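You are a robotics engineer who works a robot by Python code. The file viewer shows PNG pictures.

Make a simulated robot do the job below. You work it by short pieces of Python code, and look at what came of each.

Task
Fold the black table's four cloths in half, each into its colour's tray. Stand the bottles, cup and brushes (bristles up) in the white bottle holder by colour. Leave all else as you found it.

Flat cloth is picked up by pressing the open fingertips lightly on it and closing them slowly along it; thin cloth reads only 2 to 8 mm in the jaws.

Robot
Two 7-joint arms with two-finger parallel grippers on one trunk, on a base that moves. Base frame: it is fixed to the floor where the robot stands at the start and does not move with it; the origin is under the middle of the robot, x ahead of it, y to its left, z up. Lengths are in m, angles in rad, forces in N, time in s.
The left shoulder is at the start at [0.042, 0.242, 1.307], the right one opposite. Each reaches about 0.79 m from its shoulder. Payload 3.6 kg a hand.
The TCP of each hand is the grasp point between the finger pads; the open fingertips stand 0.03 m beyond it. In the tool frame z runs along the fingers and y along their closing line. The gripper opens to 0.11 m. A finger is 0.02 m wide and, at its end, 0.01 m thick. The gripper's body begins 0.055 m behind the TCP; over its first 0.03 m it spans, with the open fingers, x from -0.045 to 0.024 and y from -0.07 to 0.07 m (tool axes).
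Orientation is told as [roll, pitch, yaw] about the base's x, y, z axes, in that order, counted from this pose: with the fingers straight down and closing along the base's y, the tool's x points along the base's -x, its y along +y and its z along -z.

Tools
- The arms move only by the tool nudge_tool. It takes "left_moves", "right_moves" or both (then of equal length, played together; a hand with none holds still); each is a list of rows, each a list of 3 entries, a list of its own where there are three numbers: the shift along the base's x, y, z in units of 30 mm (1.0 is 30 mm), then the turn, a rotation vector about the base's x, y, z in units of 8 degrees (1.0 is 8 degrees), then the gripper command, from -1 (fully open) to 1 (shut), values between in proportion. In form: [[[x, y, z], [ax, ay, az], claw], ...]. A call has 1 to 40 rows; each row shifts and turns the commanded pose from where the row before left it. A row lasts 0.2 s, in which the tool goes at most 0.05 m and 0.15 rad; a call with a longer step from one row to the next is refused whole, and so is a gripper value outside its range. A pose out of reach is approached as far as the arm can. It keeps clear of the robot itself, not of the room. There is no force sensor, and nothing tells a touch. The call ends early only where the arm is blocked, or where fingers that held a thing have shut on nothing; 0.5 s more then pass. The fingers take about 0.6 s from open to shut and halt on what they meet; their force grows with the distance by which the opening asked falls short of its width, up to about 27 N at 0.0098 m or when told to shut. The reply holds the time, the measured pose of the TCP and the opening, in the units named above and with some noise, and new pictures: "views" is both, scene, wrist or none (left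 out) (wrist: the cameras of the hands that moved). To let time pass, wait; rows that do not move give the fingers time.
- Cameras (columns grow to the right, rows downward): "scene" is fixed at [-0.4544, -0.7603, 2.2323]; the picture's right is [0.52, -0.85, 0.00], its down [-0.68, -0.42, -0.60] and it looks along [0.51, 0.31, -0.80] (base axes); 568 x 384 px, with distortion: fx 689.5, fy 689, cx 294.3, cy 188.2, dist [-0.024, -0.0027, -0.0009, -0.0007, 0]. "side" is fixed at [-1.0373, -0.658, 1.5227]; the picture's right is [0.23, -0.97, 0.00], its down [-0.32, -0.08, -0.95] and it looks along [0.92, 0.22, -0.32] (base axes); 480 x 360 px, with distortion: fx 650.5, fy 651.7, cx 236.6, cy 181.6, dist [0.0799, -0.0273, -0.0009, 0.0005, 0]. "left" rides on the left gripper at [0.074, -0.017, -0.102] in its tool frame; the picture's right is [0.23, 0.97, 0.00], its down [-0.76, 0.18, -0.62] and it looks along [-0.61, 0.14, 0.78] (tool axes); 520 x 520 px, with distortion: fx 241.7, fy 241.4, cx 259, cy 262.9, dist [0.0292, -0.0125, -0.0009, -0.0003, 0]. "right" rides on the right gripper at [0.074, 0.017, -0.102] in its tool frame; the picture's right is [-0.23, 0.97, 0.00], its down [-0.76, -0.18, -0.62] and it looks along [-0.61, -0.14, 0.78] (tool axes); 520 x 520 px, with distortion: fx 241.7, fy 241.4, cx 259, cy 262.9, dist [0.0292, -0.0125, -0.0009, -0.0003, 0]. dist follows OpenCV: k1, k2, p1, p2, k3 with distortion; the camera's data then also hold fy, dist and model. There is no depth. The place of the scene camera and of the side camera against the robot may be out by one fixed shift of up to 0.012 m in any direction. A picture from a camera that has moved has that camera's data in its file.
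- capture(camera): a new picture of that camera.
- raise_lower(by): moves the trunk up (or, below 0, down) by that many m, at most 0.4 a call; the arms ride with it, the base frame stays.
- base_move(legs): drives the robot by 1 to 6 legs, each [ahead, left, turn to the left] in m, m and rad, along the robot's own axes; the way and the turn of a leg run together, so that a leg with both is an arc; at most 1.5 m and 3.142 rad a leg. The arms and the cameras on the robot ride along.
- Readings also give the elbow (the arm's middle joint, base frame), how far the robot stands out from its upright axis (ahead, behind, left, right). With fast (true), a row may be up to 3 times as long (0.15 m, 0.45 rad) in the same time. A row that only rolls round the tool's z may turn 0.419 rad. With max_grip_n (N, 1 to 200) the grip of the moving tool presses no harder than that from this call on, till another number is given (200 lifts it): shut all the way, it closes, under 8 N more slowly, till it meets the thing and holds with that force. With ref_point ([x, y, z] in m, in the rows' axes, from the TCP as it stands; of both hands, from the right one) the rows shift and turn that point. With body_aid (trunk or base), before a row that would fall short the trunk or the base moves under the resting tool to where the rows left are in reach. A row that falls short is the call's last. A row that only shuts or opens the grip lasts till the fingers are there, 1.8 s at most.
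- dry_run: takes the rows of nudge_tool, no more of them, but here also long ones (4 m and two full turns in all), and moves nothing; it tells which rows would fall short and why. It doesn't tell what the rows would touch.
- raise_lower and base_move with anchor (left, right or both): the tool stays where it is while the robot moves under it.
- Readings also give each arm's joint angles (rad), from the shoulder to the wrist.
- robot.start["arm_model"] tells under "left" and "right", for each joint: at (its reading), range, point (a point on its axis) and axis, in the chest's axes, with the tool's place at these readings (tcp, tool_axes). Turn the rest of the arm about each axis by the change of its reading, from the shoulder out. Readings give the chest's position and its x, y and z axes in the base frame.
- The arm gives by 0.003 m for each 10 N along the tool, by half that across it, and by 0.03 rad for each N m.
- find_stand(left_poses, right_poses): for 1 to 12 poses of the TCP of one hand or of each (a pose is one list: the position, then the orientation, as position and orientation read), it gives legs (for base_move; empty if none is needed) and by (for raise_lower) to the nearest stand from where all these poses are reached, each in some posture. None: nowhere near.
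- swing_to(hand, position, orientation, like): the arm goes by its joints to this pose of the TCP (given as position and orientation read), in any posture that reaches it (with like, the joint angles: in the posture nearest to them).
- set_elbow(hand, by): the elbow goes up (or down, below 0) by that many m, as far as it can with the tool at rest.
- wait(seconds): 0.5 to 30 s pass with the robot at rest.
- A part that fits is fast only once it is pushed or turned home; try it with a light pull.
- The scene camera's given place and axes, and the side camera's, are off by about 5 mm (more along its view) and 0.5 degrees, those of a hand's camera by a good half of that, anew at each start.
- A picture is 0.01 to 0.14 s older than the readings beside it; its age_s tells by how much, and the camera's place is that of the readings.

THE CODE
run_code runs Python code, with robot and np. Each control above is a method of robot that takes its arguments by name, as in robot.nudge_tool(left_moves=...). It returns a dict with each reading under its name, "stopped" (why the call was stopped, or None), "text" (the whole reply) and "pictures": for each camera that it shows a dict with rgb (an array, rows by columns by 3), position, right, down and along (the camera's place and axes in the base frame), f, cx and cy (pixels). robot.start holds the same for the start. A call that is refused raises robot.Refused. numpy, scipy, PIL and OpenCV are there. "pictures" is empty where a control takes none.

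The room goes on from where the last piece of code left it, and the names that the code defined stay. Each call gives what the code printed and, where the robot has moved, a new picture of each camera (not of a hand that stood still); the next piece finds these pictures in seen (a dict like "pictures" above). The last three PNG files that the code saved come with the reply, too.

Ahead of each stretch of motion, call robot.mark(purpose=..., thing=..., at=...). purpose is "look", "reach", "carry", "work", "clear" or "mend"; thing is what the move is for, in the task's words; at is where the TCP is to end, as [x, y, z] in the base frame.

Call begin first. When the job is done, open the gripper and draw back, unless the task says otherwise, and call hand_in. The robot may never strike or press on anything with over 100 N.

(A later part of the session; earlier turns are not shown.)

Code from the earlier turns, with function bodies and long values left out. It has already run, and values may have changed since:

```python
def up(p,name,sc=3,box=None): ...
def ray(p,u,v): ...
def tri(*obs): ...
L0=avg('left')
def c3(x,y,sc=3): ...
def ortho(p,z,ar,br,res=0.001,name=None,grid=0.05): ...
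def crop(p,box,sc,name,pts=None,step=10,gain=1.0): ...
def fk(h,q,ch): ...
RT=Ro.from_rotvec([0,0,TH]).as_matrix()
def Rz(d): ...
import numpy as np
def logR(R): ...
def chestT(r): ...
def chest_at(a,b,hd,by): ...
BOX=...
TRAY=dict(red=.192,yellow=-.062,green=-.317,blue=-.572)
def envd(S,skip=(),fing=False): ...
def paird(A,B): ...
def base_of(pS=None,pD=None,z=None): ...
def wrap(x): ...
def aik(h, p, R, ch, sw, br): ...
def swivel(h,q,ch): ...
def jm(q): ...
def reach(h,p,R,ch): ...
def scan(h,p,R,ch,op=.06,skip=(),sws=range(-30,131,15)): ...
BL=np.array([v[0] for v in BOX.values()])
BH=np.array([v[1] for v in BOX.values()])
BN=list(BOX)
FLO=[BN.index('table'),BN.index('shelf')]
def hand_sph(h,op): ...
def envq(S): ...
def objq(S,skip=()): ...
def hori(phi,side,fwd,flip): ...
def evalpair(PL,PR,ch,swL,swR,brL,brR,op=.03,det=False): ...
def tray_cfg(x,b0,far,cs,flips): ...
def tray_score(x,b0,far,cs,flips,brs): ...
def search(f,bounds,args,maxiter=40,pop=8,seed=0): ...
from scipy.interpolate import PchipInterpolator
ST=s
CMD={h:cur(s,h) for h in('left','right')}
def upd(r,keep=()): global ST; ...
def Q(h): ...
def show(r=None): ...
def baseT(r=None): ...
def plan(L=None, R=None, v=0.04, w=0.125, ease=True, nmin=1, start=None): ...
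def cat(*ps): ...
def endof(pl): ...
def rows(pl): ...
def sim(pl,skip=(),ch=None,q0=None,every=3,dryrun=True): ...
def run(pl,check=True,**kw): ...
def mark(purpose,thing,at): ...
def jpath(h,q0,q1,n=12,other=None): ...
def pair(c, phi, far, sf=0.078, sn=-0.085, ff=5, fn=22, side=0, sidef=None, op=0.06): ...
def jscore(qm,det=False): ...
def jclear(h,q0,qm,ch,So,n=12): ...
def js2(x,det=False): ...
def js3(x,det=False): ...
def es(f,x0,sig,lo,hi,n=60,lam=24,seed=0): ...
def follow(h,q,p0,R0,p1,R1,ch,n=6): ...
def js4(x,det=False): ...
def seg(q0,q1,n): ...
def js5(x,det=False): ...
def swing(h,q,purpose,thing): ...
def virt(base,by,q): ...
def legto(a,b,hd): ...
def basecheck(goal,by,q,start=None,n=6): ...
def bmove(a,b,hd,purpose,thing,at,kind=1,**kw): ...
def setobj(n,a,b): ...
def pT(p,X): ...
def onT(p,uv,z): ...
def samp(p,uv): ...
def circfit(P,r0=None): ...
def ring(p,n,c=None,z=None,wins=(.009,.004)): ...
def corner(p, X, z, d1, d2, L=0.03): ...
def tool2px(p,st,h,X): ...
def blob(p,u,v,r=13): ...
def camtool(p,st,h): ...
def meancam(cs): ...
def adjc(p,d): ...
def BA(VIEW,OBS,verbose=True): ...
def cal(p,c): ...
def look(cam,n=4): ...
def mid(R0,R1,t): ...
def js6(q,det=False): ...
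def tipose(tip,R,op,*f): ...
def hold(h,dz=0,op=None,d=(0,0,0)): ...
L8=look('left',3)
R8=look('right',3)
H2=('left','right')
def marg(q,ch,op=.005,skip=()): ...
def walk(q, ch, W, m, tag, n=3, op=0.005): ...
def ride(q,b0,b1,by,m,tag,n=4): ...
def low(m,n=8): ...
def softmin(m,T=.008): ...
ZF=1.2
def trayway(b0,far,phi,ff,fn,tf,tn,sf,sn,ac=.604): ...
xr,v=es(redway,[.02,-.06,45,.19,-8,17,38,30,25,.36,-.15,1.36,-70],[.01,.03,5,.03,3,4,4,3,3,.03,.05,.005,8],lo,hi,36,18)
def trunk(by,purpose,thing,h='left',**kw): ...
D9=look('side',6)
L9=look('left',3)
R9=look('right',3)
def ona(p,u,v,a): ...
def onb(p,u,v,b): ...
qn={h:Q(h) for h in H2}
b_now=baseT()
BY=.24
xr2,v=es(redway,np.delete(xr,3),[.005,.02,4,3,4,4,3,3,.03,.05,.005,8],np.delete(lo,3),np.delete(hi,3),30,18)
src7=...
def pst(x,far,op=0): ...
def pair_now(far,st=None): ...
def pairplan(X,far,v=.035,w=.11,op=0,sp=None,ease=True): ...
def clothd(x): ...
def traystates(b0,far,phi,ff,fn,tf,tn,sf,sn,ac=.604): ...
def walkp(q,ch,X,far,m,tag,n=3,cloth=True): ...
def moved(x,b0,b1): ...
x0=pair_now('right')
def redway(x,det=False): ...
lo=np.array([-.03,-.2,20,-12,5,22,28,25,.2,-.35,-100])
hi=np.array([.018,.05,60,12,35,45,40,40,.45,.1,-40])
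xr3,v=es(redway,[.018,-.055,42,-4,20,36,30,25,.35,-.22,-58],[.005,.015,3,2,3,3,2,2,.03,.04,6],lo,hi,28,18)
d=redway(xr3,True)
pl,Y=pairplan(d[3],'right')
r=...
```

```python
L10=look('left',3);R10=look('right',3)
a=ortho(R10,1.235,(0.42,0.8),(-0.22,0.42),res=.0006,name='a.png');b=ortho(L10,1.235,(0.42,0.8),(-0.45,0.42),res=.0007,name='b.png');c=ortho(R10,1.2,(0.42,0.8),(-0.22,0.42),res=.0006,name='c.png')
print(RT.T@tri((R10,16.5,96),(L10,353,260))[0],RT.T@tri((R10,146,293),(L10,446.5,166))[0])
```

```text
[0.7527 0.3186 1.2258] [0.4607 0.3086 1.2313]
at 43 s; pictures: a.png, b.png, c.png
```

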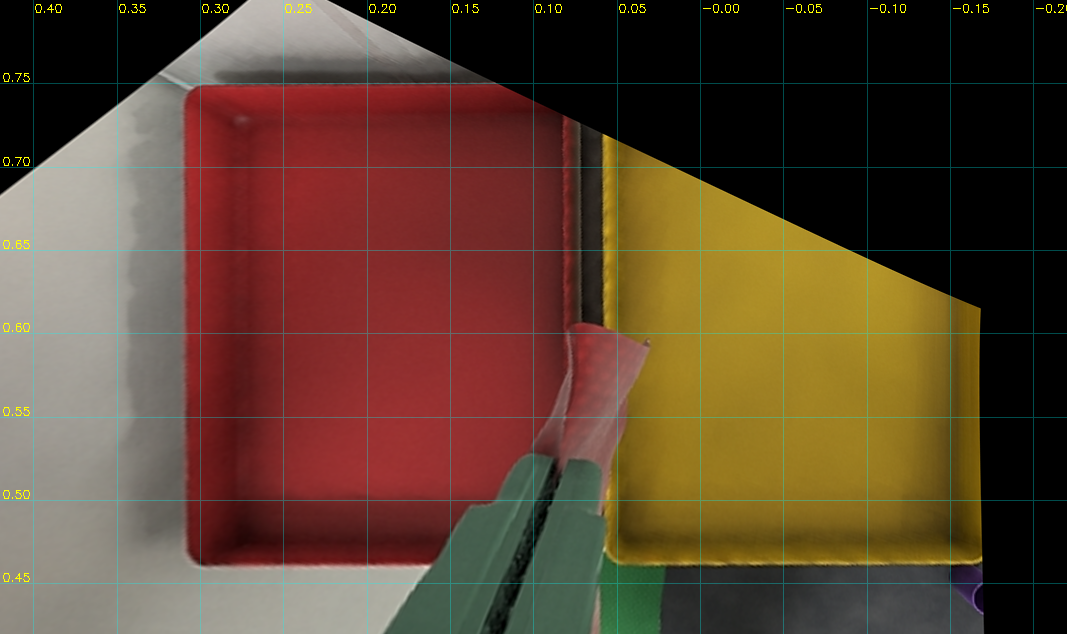

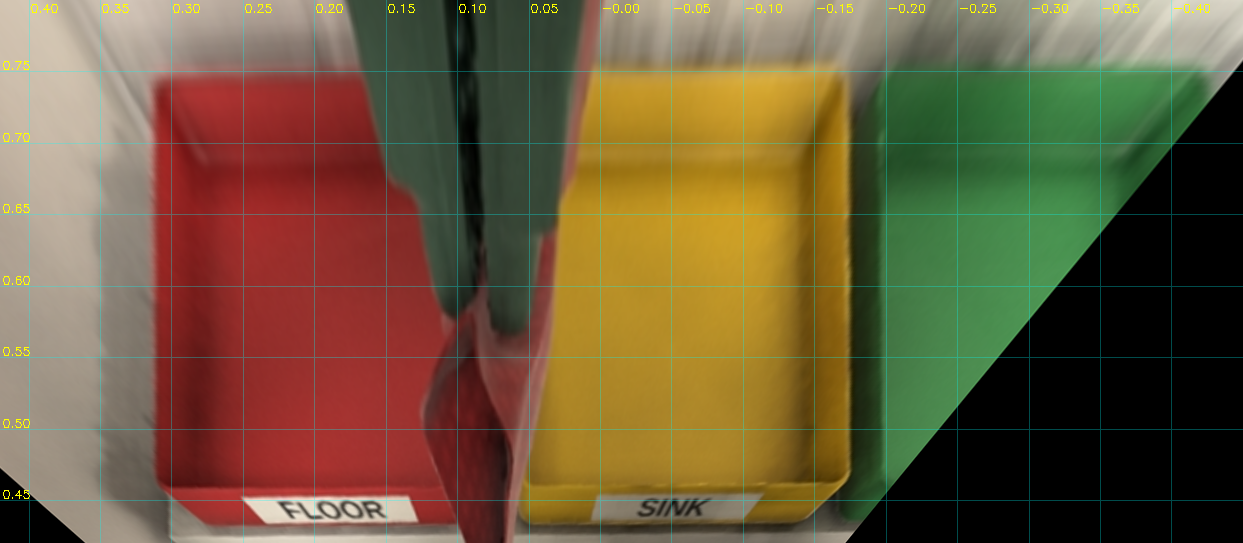

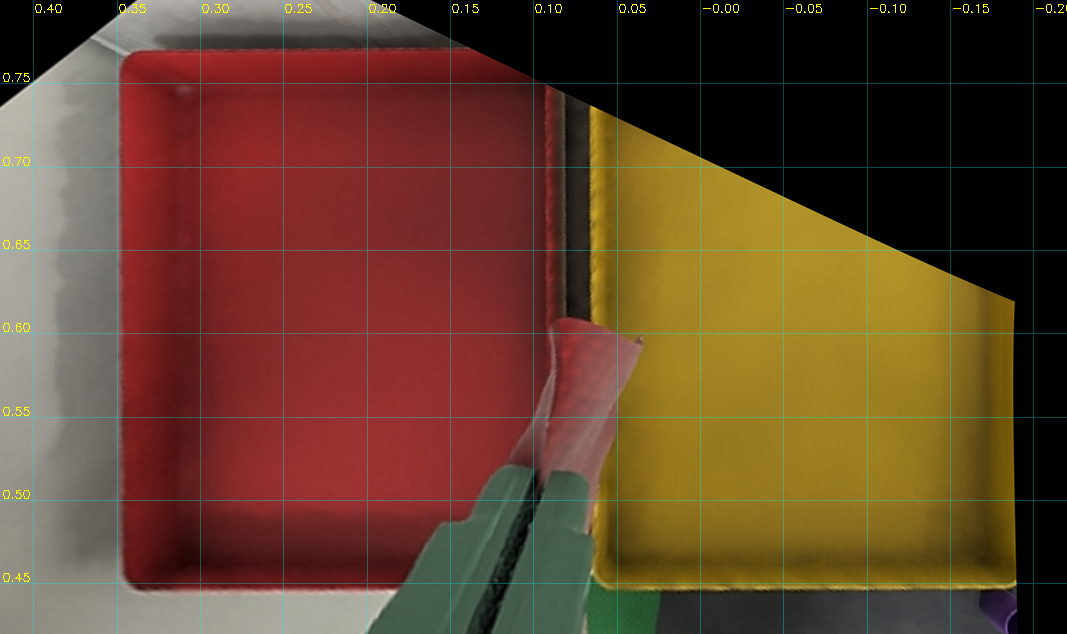

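```python
L0c=cal(L0,'l')
print(ona(L0c,*c3(1298,960,2.5),.76),ona(L0c,*c3(1200,838,2.5),.76),ona(R10,2,94.5,.76),ona(R10,12,96,.76))
print('shelf end',onT(L10,(467,139),1.196),onT(L10,(462,131),1.178))
S10=look('scene',6);crop(S10,(0,230,160,384),6,'a.png',gain=1.3);crop(L10,(330,60,520,330),4,'b.png');crop(R10,(0,40,200,330),4,'c.png')
ch=chestT(ST);print(fk('left',Q('left'),ch)[2])
```

```text
[0.76   0.3466 0.9917] [0.76   0.3495 0.8889] [0.76   0.3304 1.2274] [0.76   0.331  1.2155]
shelf end [[0.4502 0.3408 1.196 ]] [[0.4529 0.3429 1.178 ]]
[[-0.0835  0.0903  1.5497]
 [-0.1287  0.1413  1.5498]
 [-0.0541  0.1922  1.5253]
 [ 0.1375  0.2897  1.4768]
 [ 0.2005  0.2216  1.5039]
 [ 0.2775  0.0552  1.573 ]
 [ 0.3031  0.0576  1.5244]]
at 43 s; pictures: a.png, b.png, c.png
```

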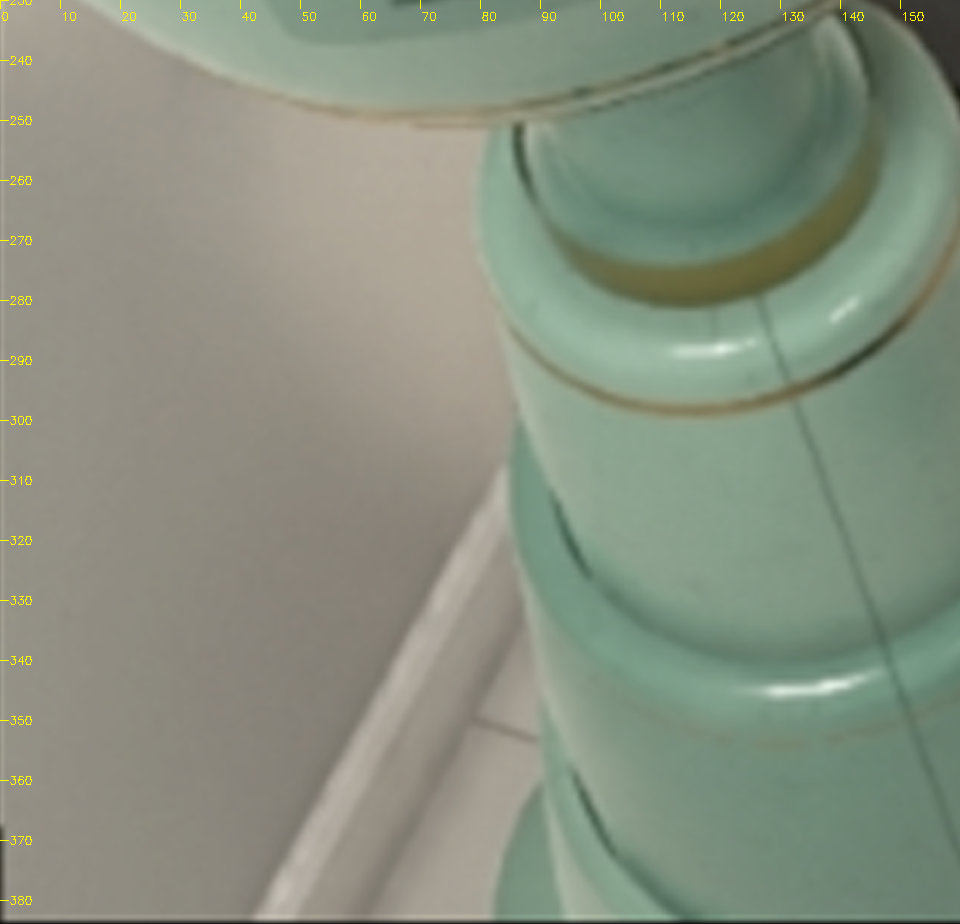

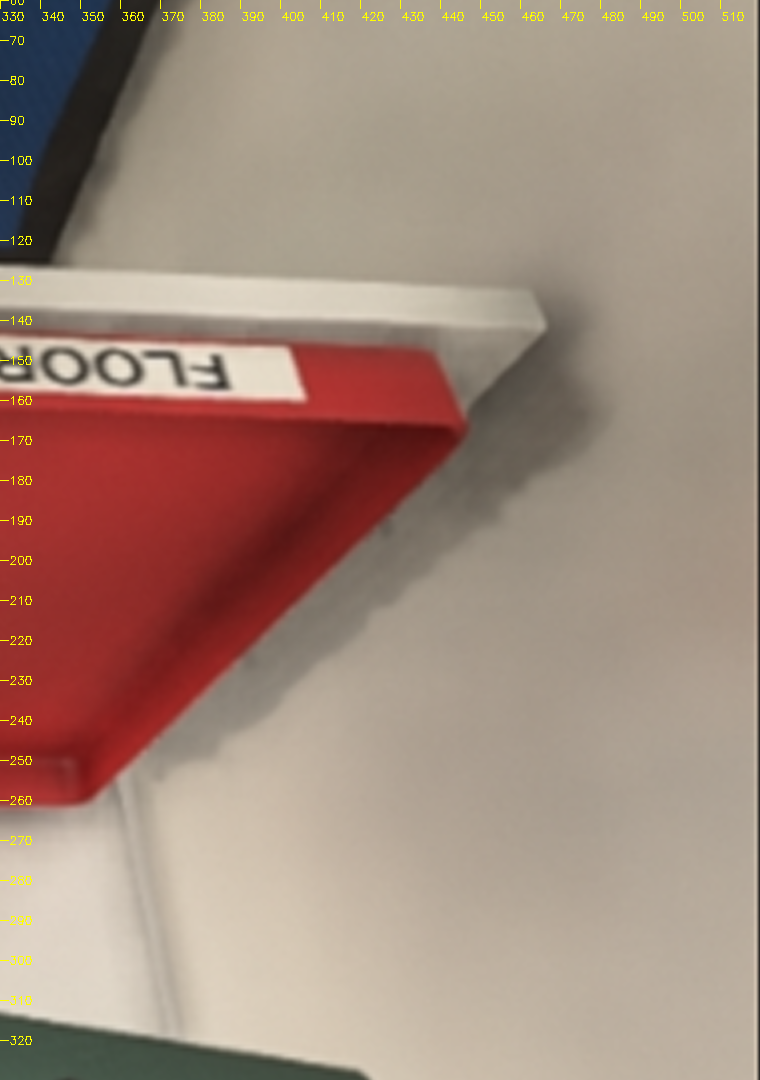

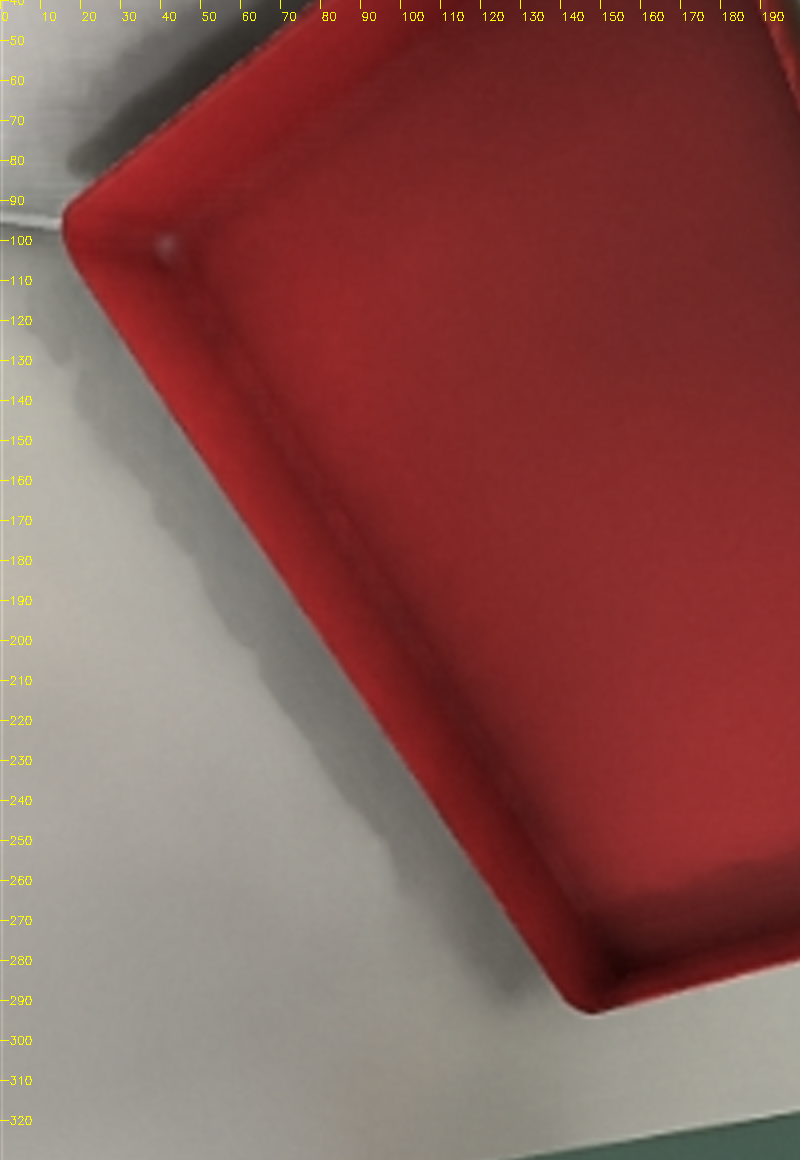

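```python
print(onT(S10,[(79,350),(62,380)],0))
def rebox():
    global BL,BH,BN,FLO
    for n,b in TRAY.items():
        BOX['tf'+n]=((.461,b-.116,1.19),(.466,b+.116,1.235));BOX['tl'+n]=((.461,b+.111,1.19),(.75,b+.116,1.235));BOX['tr'+n]=((.461,b-.116,1.19),(.75,b-.111,1.235));BOX['tb'+n]=((.744,b-.116,1.19),(.75,b+.116,1.235))
    BL=np.array([v[0] for v in BOX.values()]);BH=np.array([v[1] for v in BOX.values()]);BN=list(BOX);FLO=[BN.index('table'),BN.index('shelf')]
BOX['lwall']=((-2,.342,0),(2,2,3));BOX['shelf']=((.452,-.718,1.176),(.76,.342,1.201));TRAY.update(red=.195,yellow=-.058,green=-.315,blue=-.569);rebox();ZF=1.202
qn={h:Q(h) for h in H2};b_now=baseT();x0=pair_now('right')
def redway2(x,det=False):
    ab,bb,hd,phi,ff,fn,tf,tn=x;m={};T_=traystates(.19,'right',phi,ff,fn,tf,tn,.081,-.086)
    ch=chest_at(ab,bb,hd,BY);xm2=moved(x0,b_now,(ab,bb,hd))
    q=walkp(qn,ch,[xm2,T_[0]],'right',m,'C',4);q=walkp(q,ch,T_,'right',m,'D',1,False)
    c=-softmin(m)+.0002*(abs(fn-22)+abs(ff-5))+.0004*abs(phi)
    return (c,low(m,12),q,xm2,T_) if det else c
lo=np.array([-.03,-.2,20,-12,5,22,28,25]);hi=np.array([.025,.05,60,12,35,45,40,40])
print(redway2(np.r_[b_now,xr3[3:8]],True)[:2])
xr4,v=es(redway2,np.r_[.018,-.085,41,xr3[3:8]],[.005,.015,3,2,3,3,2,2],lo,hi,30,18)
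d=redway2(xr4,True);print(np.round(xr4,3),*d,sep='\n')
```

```text
[[ 0.1015  0.3381  0.    ]
 [-0.0122  0.3412  0.    ]]
(np.float64(0.02289248438942849), {'Clarm': -0.012, 'Dlarm': -0.007, 'Dljm': 0.014, 'Drhand': 0.02, 'Dlhand': 0.024, 'Ccloth': 0.038, 'Drstr': 0.038, 'Crhand': 0.041, 'Cljm': 0.041, 'Dlchest': 0.045, 'Crstr': 0.045, 'Cpair': 0.057})
[ 0.024 -0.099 47.958 -4.22  20.626 36.72  31.846 25.26 ]
-0.000924218352524967
{'Dljm': 0.018, 'Drhand': 0.02, 'Dlhand': 0.021, 'Clarm': 0.031, 'Drstr': 0.033, 'Cljm': 0.036, 'Crhand': 0.036, 'Ccloth': 0.039, 'Crstr': 0.04, 'Dlarm': 0.041, 'Dlchest': 0.043, 'Crjm': 0.059}
{'left': array([ 0.971 , -0.2802, -1.3568,  1.0449,  0.6311, -1.3177,  0.712 ]), 'right': array([ 0.6813,  0.6107, -0.5597,  1.3845,  0.9851, -1.3243, -1.3951])}
[ 0.4601  0.0541  1.3778 -2.0554 13.6027 27.0555  8.6388  7.1222  0.0808 -0.0858]
[array([ 0.6077,  0.2399,  1.377 , -4.2199, 20.6257, 36.7197, 17.5153, 13.8928,  0.081 , -0.086 ]), array([ 0.6093,  0.2618,  1.324 , -4.2199, 20.6257, 36.7197, 22.2921, 17.6818,  0.081 , -0.086 ]), array([ 0.6055,  0.2099,  1.264 , -4.2199, 20.6257, 36.7197, 28.6613, 22.7337,  0.081 , -0.086 ]), array([ 0.6007,  0.1451,  1.214 , -4.2199, 20.6257, 36.7197, 31.8459, 25.2597,  0.081 , -0.086 ])]
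at 43 s; pictures: none, as the robot has not moved
```

```python
r=bmove(.022,-.099,48,'carry','red cloth',CMD['left'][0])
x0=pair_now('right');T_=d[4];print(x0)
pl,Y=pairplan([x0]+T_,'right',sp=[1,.7,.55,.5]);print(np.round(Y[:,:3],3).tolist());sim(pl,every=2)
```

```text
t 44.5 stopped None base [ 0.024 -0.1   48.036] chest z 1.550 pitch 0.1
  left [0.3572 0.0538 1.4048] dcmd [0. 0. 0.] 0.000 op 0.0023 q [ 1.31 -0.12 -1.29  1.82  1.66 -2.15  1.6 ] sw 62 lwall 4 0.040
  right [0.5302 0.0474 1.4065] dcmd [0. 0. 0.] 0.000 op 0.0023 q [ 1.12  0.86 -0.86  1.97  2.1  -2.48 -0.43] sw 65 tlyellow 24 0.140
[ 0.4567  0.0541  1.378  -1.7403 13.6291 27.0701  8.7135  7.1242  0.0807 -0.0858]
[[0.469, 0.067, 1.378], [0.493, 0.092, 1.378], [0.524, 0.126, 1.378], [0.551, 0.156, 1.378], [0.574, 0.182, 1.378], [0.591, 0.205, 1.378], [0.602, 0.224, 1.377], [0.608, 0.239, 1.377], [0.609, 0.251, 1.364], [0.609, 0.26, 1.336], [0.609, 0.261, 1.317], [0.609, 0.253, 1.302], [0.608, 0.24, 1.288], [0.607, 0.224, 1.276], [0.605, 0.21, 1.264], [0.605, 0.198, 1.253], [0.604, 0.185, 1.242], [0.603, 0.172, 1.232], [0.602, 0.159, 1.223], [0.601, 0.15, 1.217], [0.601, 0.145, 1.214]]
 0 |l e0.000 jm0.29 rc0.42 sw 61 lwall/4 0.039 bb#t/12 0.570 ch0.09 |r e0.000 jm0.38 rc0.40 sw 63 tlyellow/24 0.140 Rb#t/4 0.479 ch0.22 pair 0.093
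 2 |l e0.000 jm0.29 rc0.47 sw 55 lwall/4 0.040 bb#t/12 0.613 ch0.11 |r e0.000 jm0.40 rc0.47 sw 51 back/55 0.095 Rb#t/4 0.479 ch0.20 pair 0.095
 4 |l e0.000 jm0.27 rc0.51 sw 54 lwall/4 0.044 bb#t/38 0.657 ch0.11 |r e0.000 jm0.65 rc0.53 sw 42 back/55 0.053 Rb#t/4 0.511 ch0.19 pair 0.088
 6 |l e0.000 jm0.24 rc0.54 sw 54 lwall/4 0.048 bb#t/38 0.682 ch0.11 |r e0.000 jm0.69 rc0.57 sw 41 back/55 0.029 Rb#t/4 0.553 ch0.18 pair 0.087
 8 |l e0.000 jm0.25 rc0.55 sw 55 lwall/50 0.038 bb#t/38 0.688 ch0.11 |r e0.000 jm0.64 rc0.58 sw 42 back/55 0.024 bb#t/1 0.559 ch0.18 pair 0.090
10 |l e0.000 jm0.26 rc0.56 sw 60 lwall/50 0.033 bb#t/38 0.658 ch0.10 |r e0.000 jm0.65 rc0.58 sw 43 back/55 0.024 Rb#t/4 0.543 ch0.17 pair 0.095
12 |l e0.000 jm0.24 rc0.55 sw 64 lwall/50 0.058 bb#t/38 0.619 ch0.10 |r e0.000 jm0.76 rc0.56 sw 44 back/55 0.026 Rb#t/4 0.493 ch0.17 pair 0.095
14 |l e0.000 jm0.21 rc0.55 sw 67 tfred/14 0.048 bb#t/38 0.579 ch0.08 |r e0.000 jm0.86 rc0.54 sw 46 back/55 0.028 Rb#t/4 0.452 ch0.17 pair 0.095
16 |l e0.000 jm0.18 rc0.55 sw 70 tfred/16 0.030 bb#t/38 0.543 ch0.07 |r e0.000 jm0.94 rc0.52 sw 47 back/55 0.031 Rb#t/4 0.426 ch0.17 pair 0.095
18 |l e0.000 jm0.14 rc0.55 sw 73 tfred/18 0.015 bb#t/38 0.510 ch0.06 |r e0.000 jm1.01 rc0.51 sw 49 trred/49 0.018 Rb#t/4 0.408 ch0.18 pair 0.095
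20 |l e0.000 jm0.12 rc0.55 sw 74 tfred/18 0.010 bb#t/38 0.493 ch0.05 |r e0.000 jm1.05 rc0.50 sw 49 tlyellow/49 0.008 Rb#t/4 0.401 ch0.18 pair 0.095
N 21 {'left': array([ 0.98, -0.28, -1.37,  1.03,  0.63, -1.3 ,  0.71]), 'right': array([ 0.72,  0.65, -0.64,  1.38,  1.01, -1.28, -1.36])}
DRY: every row is in reach
at 45 s; pictures: scene, right, left, side
```

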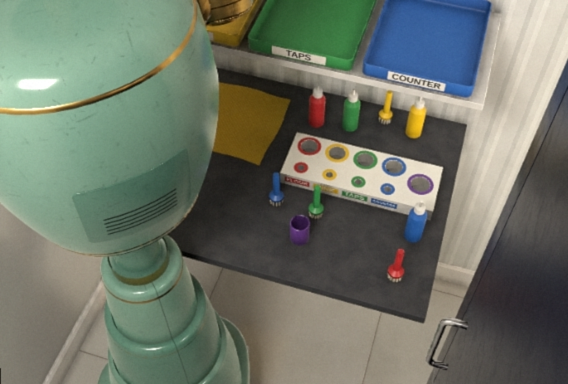

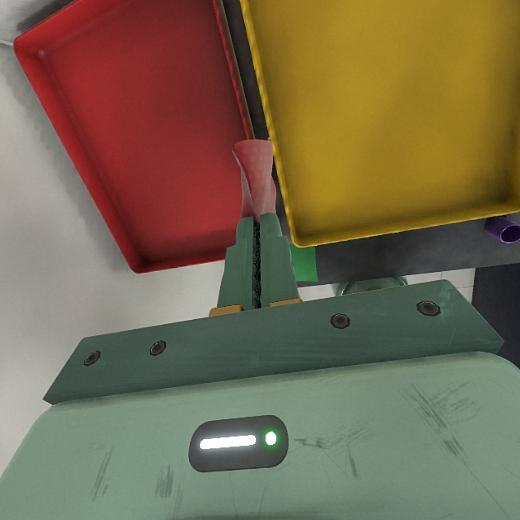

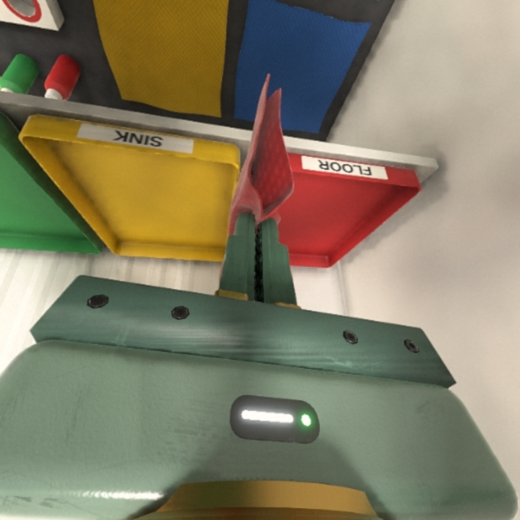

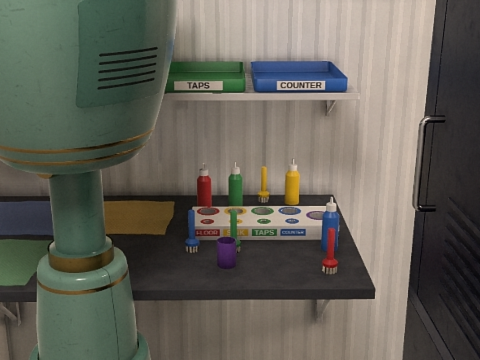

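```python
def part(pl,i,j=None): return {h:X[i:j] for h,X in pl.items()}
mark('carry','red cloth',pl['left'][-1][0]);r=run(part(pl,0,15))
up(look('right',3),'a.png',2.4,(0,0,520,340));up(look('left',3),'b.png',2.4,(0,0,520,340))
```

```text
t 50.3 stopped None base [ 0.024 -0.1   48.036] chest z 1.550 pitch 0.2
  left [0.5009 0.2106 1.2865] dcmd [-0.3  1.9 -0. ] 0.003 op 0.0023 q [ 1.09 -0.18 -1.25  1.06  0.82 -1.31  0.56] sw 67 tfred 14 0.047
  right [0.6744 0.1932 1.2887] dcmd [-0.3  1.5 -0.3] 0.004 op 0.0023 q [ 0.97  0.48 -0.71  1.15  1.04 -1.43 -1.35] sw 48 back 55 0.029
at 51 s; pictures: scene, right, left, side, a.png, b.png
```

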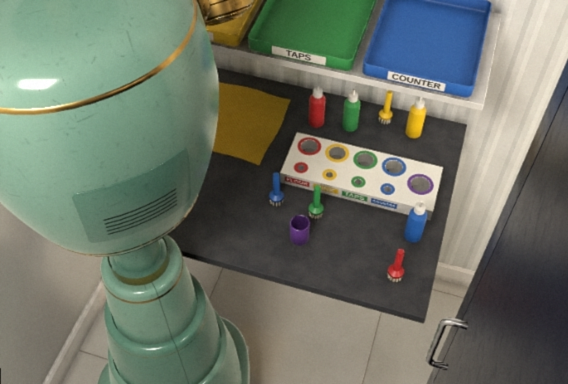

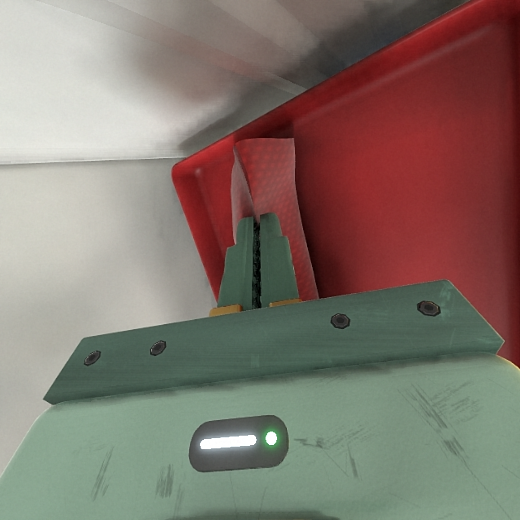

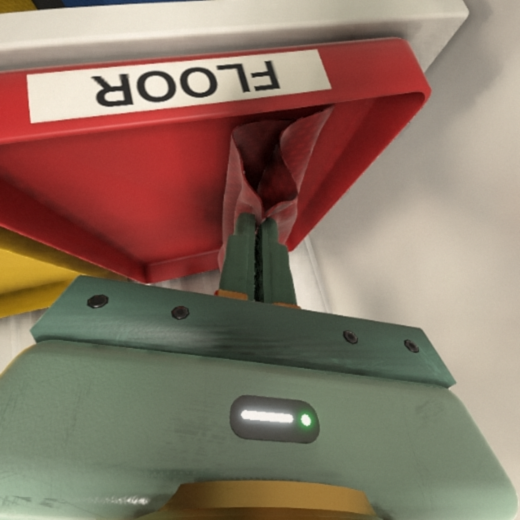

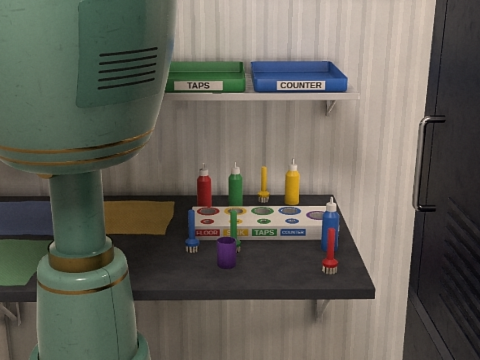

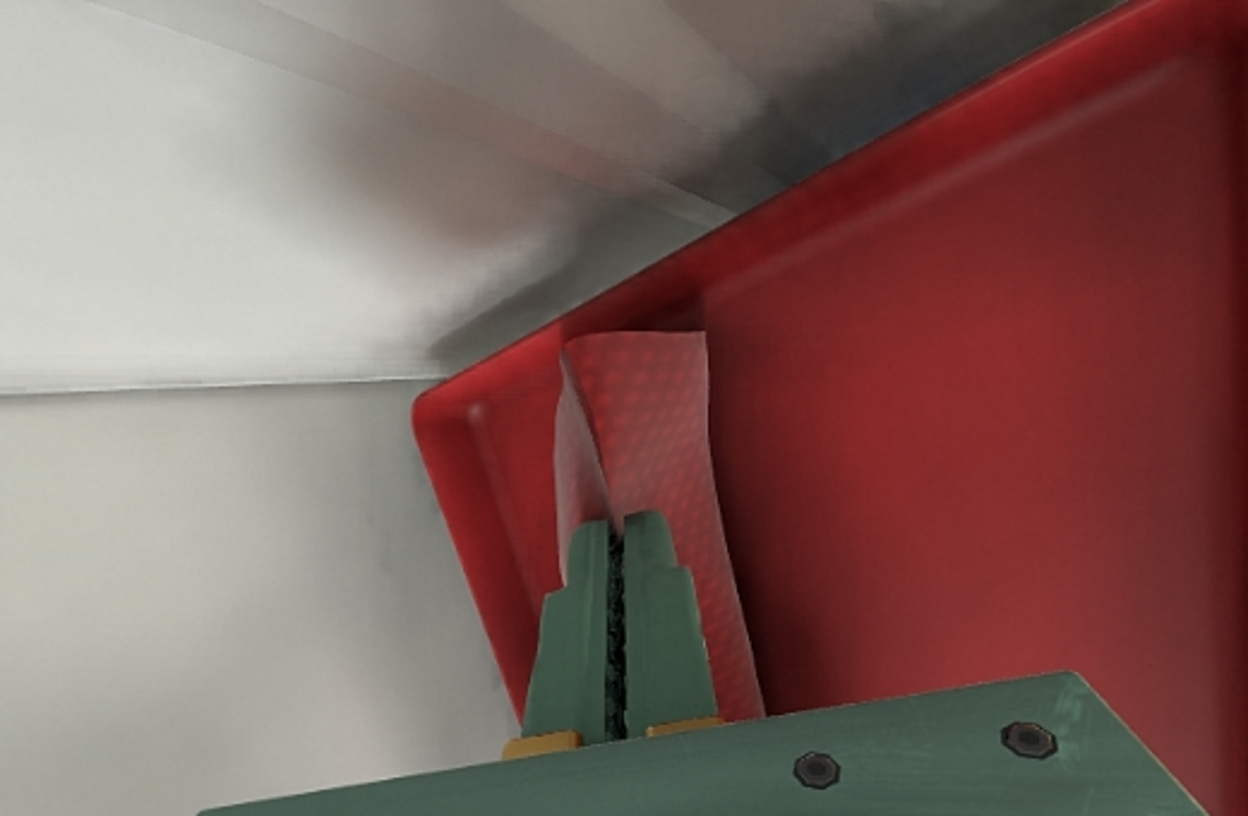

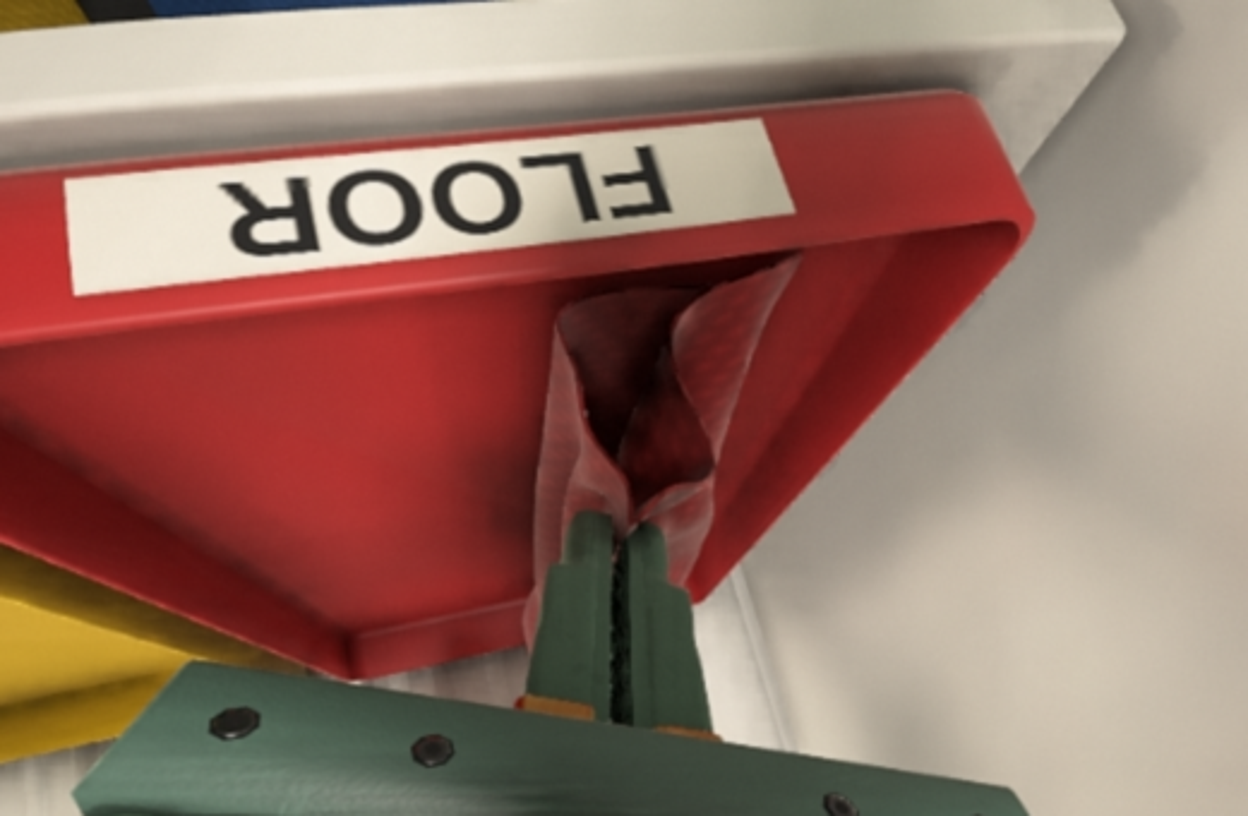

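```python
r=run(part(pl,15))
up(look('right',3),'a.png',2.4,(0,0,520,340));up(look('left',3),'b.png',2.4,(0,0,520,340))
```

```text
t 52.3 stopped None base [ 0.024 -0.1   48.036] chest z 1.550 pitch 0.1
  left [0.4961 0.1445 1.2374] dcmd [-0.1  1.9  1.7] 0.006 op 0.0023 q [ 0.99 -0.28 -1.38  1.04  0.65 -1.3   0.72] sw 75 tfred 18 0.009
  right [0.6688 0.1268 1.2377] dcmd [-1.1  1.6 -0.2] 0.004 op 0.0023 q [ 0.73  0.67 -0.68  1.38  1.01 -1.26 -1.35] sw 52 tlyellow 49 0.009
at 52 s; pictures: scene, right, left, side, a.png, b.png
```

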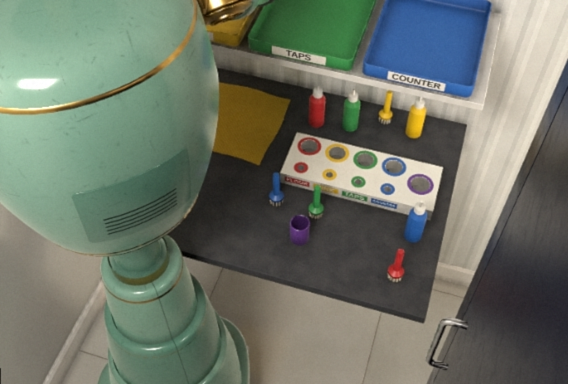

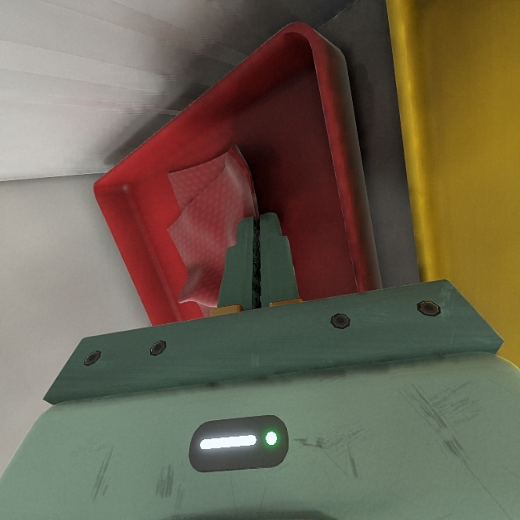

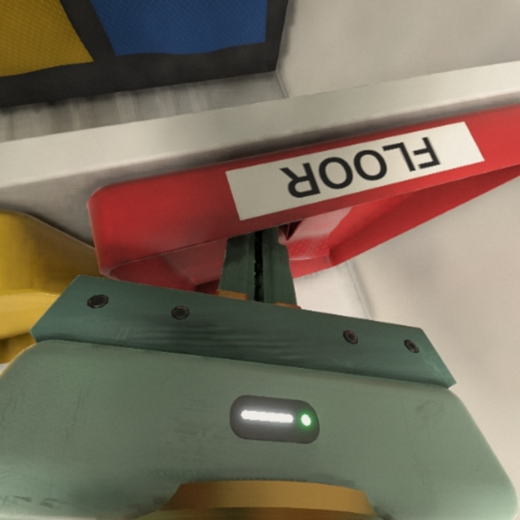

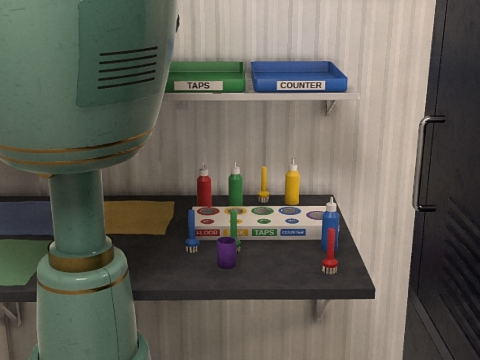

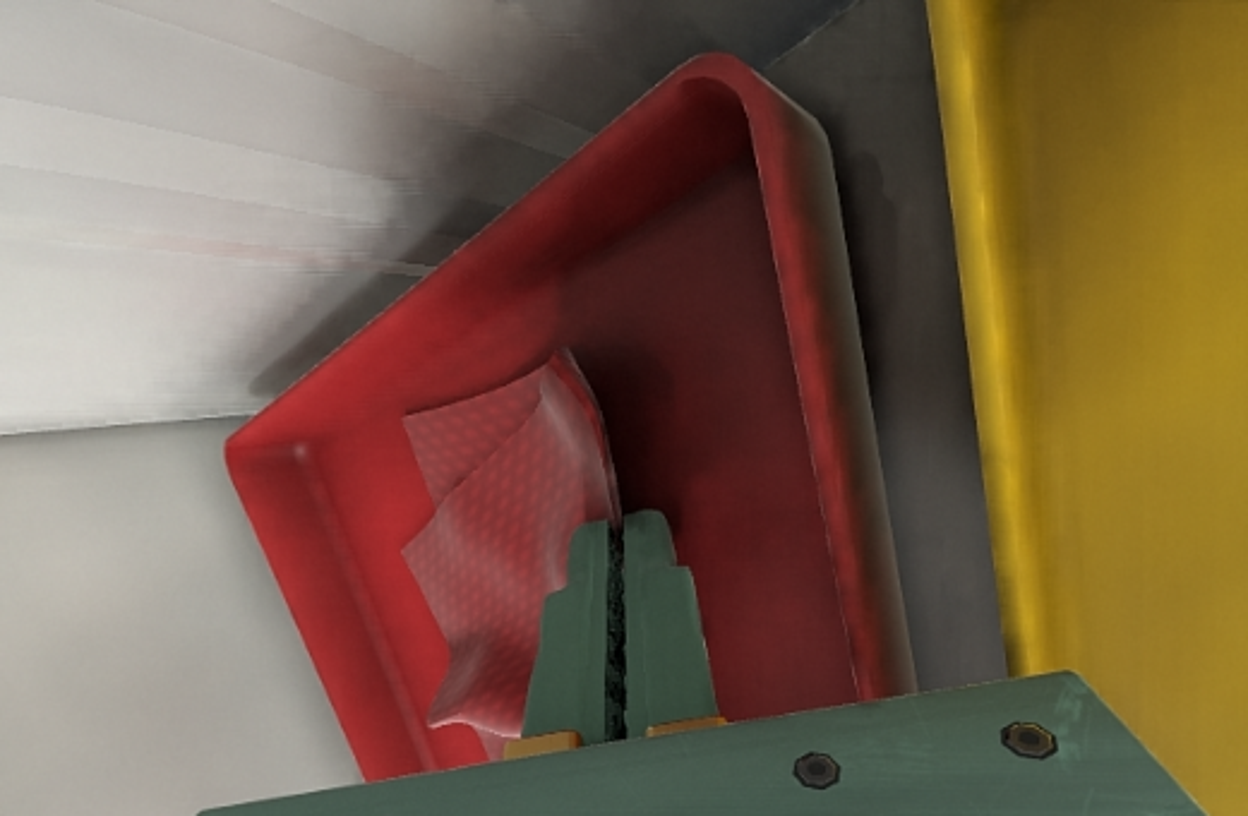

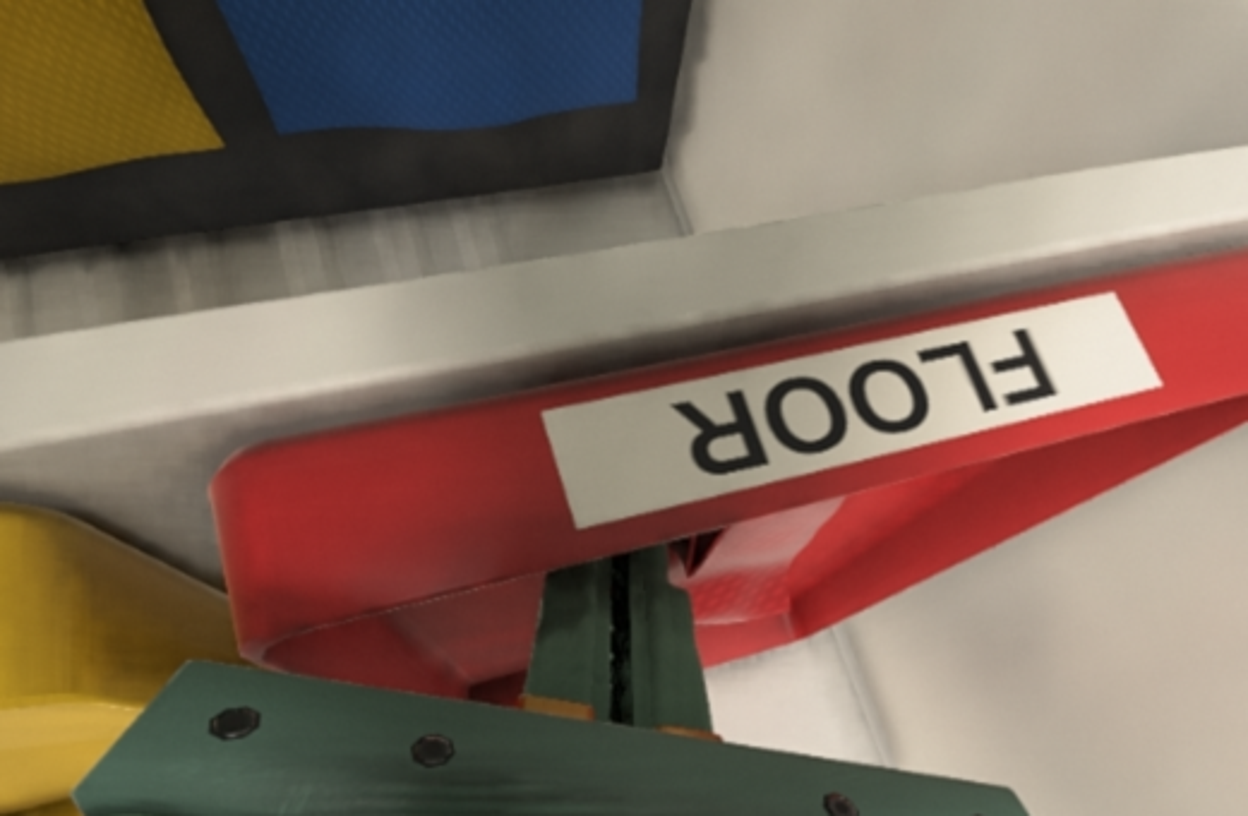

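```python
R11=look('right',5);R11g=dict(R11);R11g['rgb']=(255*(R11['rgb']/255.)**.7).astype(np.uint8)
ortho(R11g,1.205,(0.45,0.77),(0.06,0.33),res=.0004,name='a.png',grid=.025)
print(onT(R11,[(167.5,172.5),(167,229.5),(178.5,302),(232,146)],1.205))
```

```text
[[0.7368 0.2242 1.205 ]
 [0.694  0.2553 1.205 ]
 [0.6164 0.2857 1.205 ]
 [0.7322 0.1519 1.205 ]]
at 52 s; pictures: a.png
```

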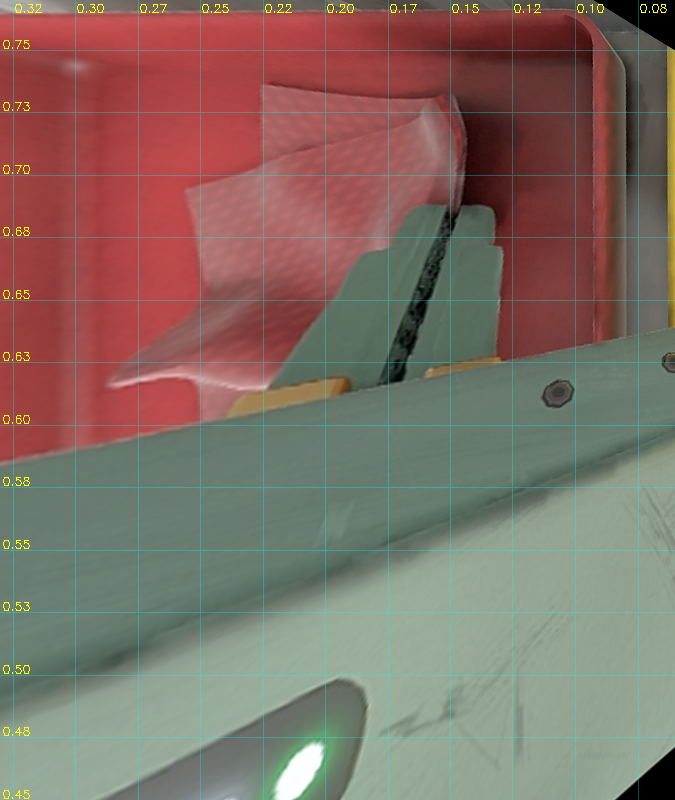

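```python
def gam(p,g=.7):
    q=dict(p);q['rgb']=(255*(p['rgb']/255.)**g).astype(np.uint8);return q
ortho(gam(R8),.819,(0.14,0.45),(-0.27,0.06),res=.0004,name='a.png',grid=.025);ortho(gam(L8),.822,(0.14,0.45),(-0.27,0.06),res=.0004,name='b.png',grid=.025);
```

```text
at 52 s; pictures: a.png, b.png
```

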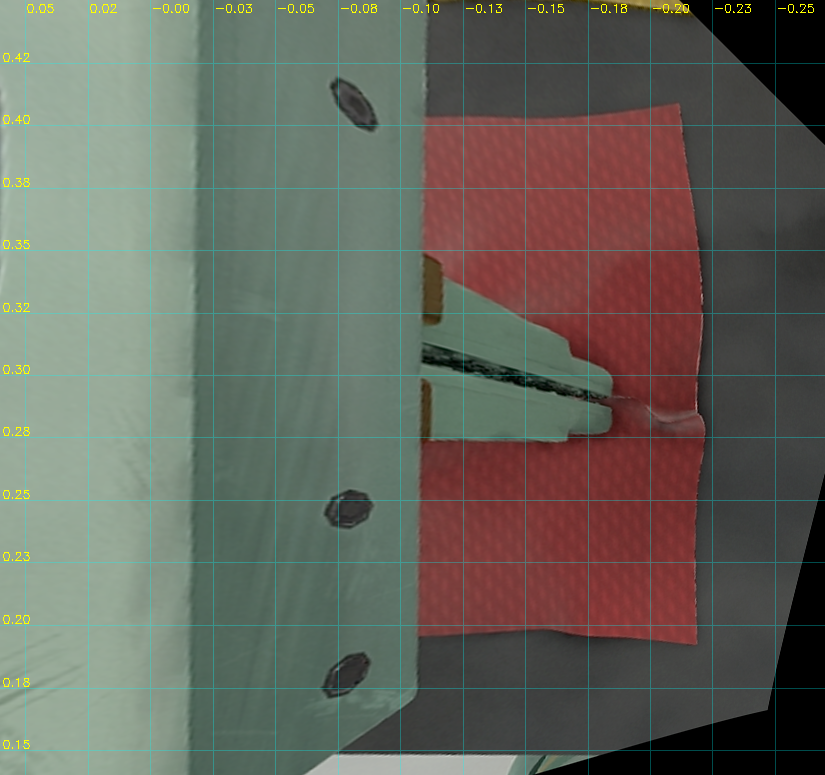

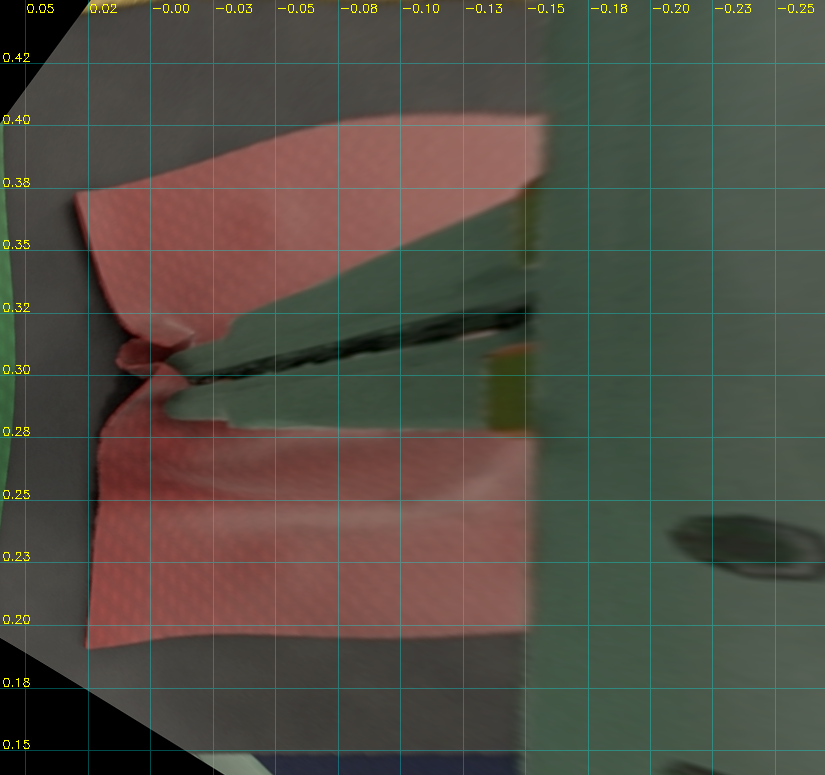

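```python
def release_plan(far,xe,op=.034):
    x0=pair_now(far);sg=1 if far=='right' else -1
    x1=x0.copy();x1[2]+=.005;x1[:3]+=Rz(x0[3])@[0,-sg*.003,0]
    x2=x1.copy();x2[:3]+=Rz(x0[3])@[-.004,-sg*.022,.022]
    x3=x2.copy();x3[:3]+=Rz(x0[3])@[-.01,-sg*.01,.04]
    A={h:[p] for h,p in zip(H2,pst((x0+x1)/2,far,op/2))};B={h:[p] for h,p in zip(H2,pst(x1,far,op))}
    C,_=pairplan([x1,x2,x3]+list(xe),far,op=op,sp=[.4,.8]+[1]*len(xe));return cat(A,B,C)
xe=pair_now('right');xe[:3]=.49,.09,1.325;xe[4:8]=18,30,14,12
pl=release_plan('right',[xe]);sim(pl,every=2)
mark('clear','red cloth',pl['left'][-1][0]);r=run(pl)
R12=look('right',5);L12=look('left',4)
ortho(gam(R12),1.205,(0.45,0.77),(0.06,0.33),res=.0004,name='a.png',grid=.025);ortho(gam(L12),1.205,(0.45,0.77),(0.06,0.33),res=.0004,name='b.png',grid=.025);
```

```text
0 |l e0.000 jm0.11 rc0.55 sw 75 tfred/18 0.009 bb#t/38 0.494 ch0.05 |r e0.000 jm1.08 rc0.50 sw 52 tlyellow/49 0.011 Rb#t/4 0.405 ch0.18 pair 0.095
 2 |l e0.000 jm0.11 rc0.55 sw 75 tfred/18 0.008 bb#t/38 0.492 ch0.05 |r e0.000 jm1.10 rc0.49 sw 52 trred/30 0.003 Rb#t/4 0.405 ch0.18 pair 0.095
 4 |l e0.000 jm0.10 rc0.54 sw 73 trred/16 0.011 bb#t/38 0.492 ch0.05 |r e0.000 jm1.00 rc0.48 sw 53 trred/27 -0.001 Rb#t/4 0.406 ch0.19 pair 0.095
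 6 |l e0.000 jm0.12 rc0.52 sw 66 trred/12 0.035 bb#t/38 0.516 ch0.06 |r e0.000 jm0.85 rc0.45 sw 56 trred/24 0.032 Rb#t/4 0.416 ch0.20 pair 0.095
 8 |l e0.000 jm0.17 rc0.47 sw 53 tfred/12 0.072 bb#t/12 0.534 ch0.06 |r e0.000 jm0.69 rc0.41 sw 58 trred/24 0.069 Rb#t/4 0.432 ch0.21 pair 0.093
10 |l e0.000 jm0.20 rc0.44 sw 43 lwall/4 0.097 bb#t/12 0.534 ch0.06 |r e0.000 jm0.63 rc0.40 sw 61 tlyellow/24 0.082 Rb#t/4 0.448 ch0.21 pair 0.090
N 11 {'left': array([ 0.86, -0.2 , -1.07,  1.71,  1.17, -2.23,  1.12]), 'right': array([ 0.95,  0.8 , -0.81,  1.88,  1.64, -2.19, -0.66])}
DRY: every row is in reach
t 55.1 stopped None base [ 0.024 -0.1   48.036] chest z 1.550 pitch 0.2
  left [0.388  0.0938 1.3507] dcmd [-0.8  1.8  0.3] 0.006 op 0.0339 q [ 0.87 -0.19 -1.06  1.72  1.18 -2.23  1.12] sw 43 lwall 4 0.094
  right [0.5616 0.0789 1.352 ] dcmd [ 0.6  1.  -0.7] 0.004 op 0.0339 q [ 0.97  0.8  -0.84  1.88  1.64 -2.17 -0.66] sw 62 tlyellow 24 0.082
at 55 s; pictures: scene, right, left, side, a.png, b.png
```

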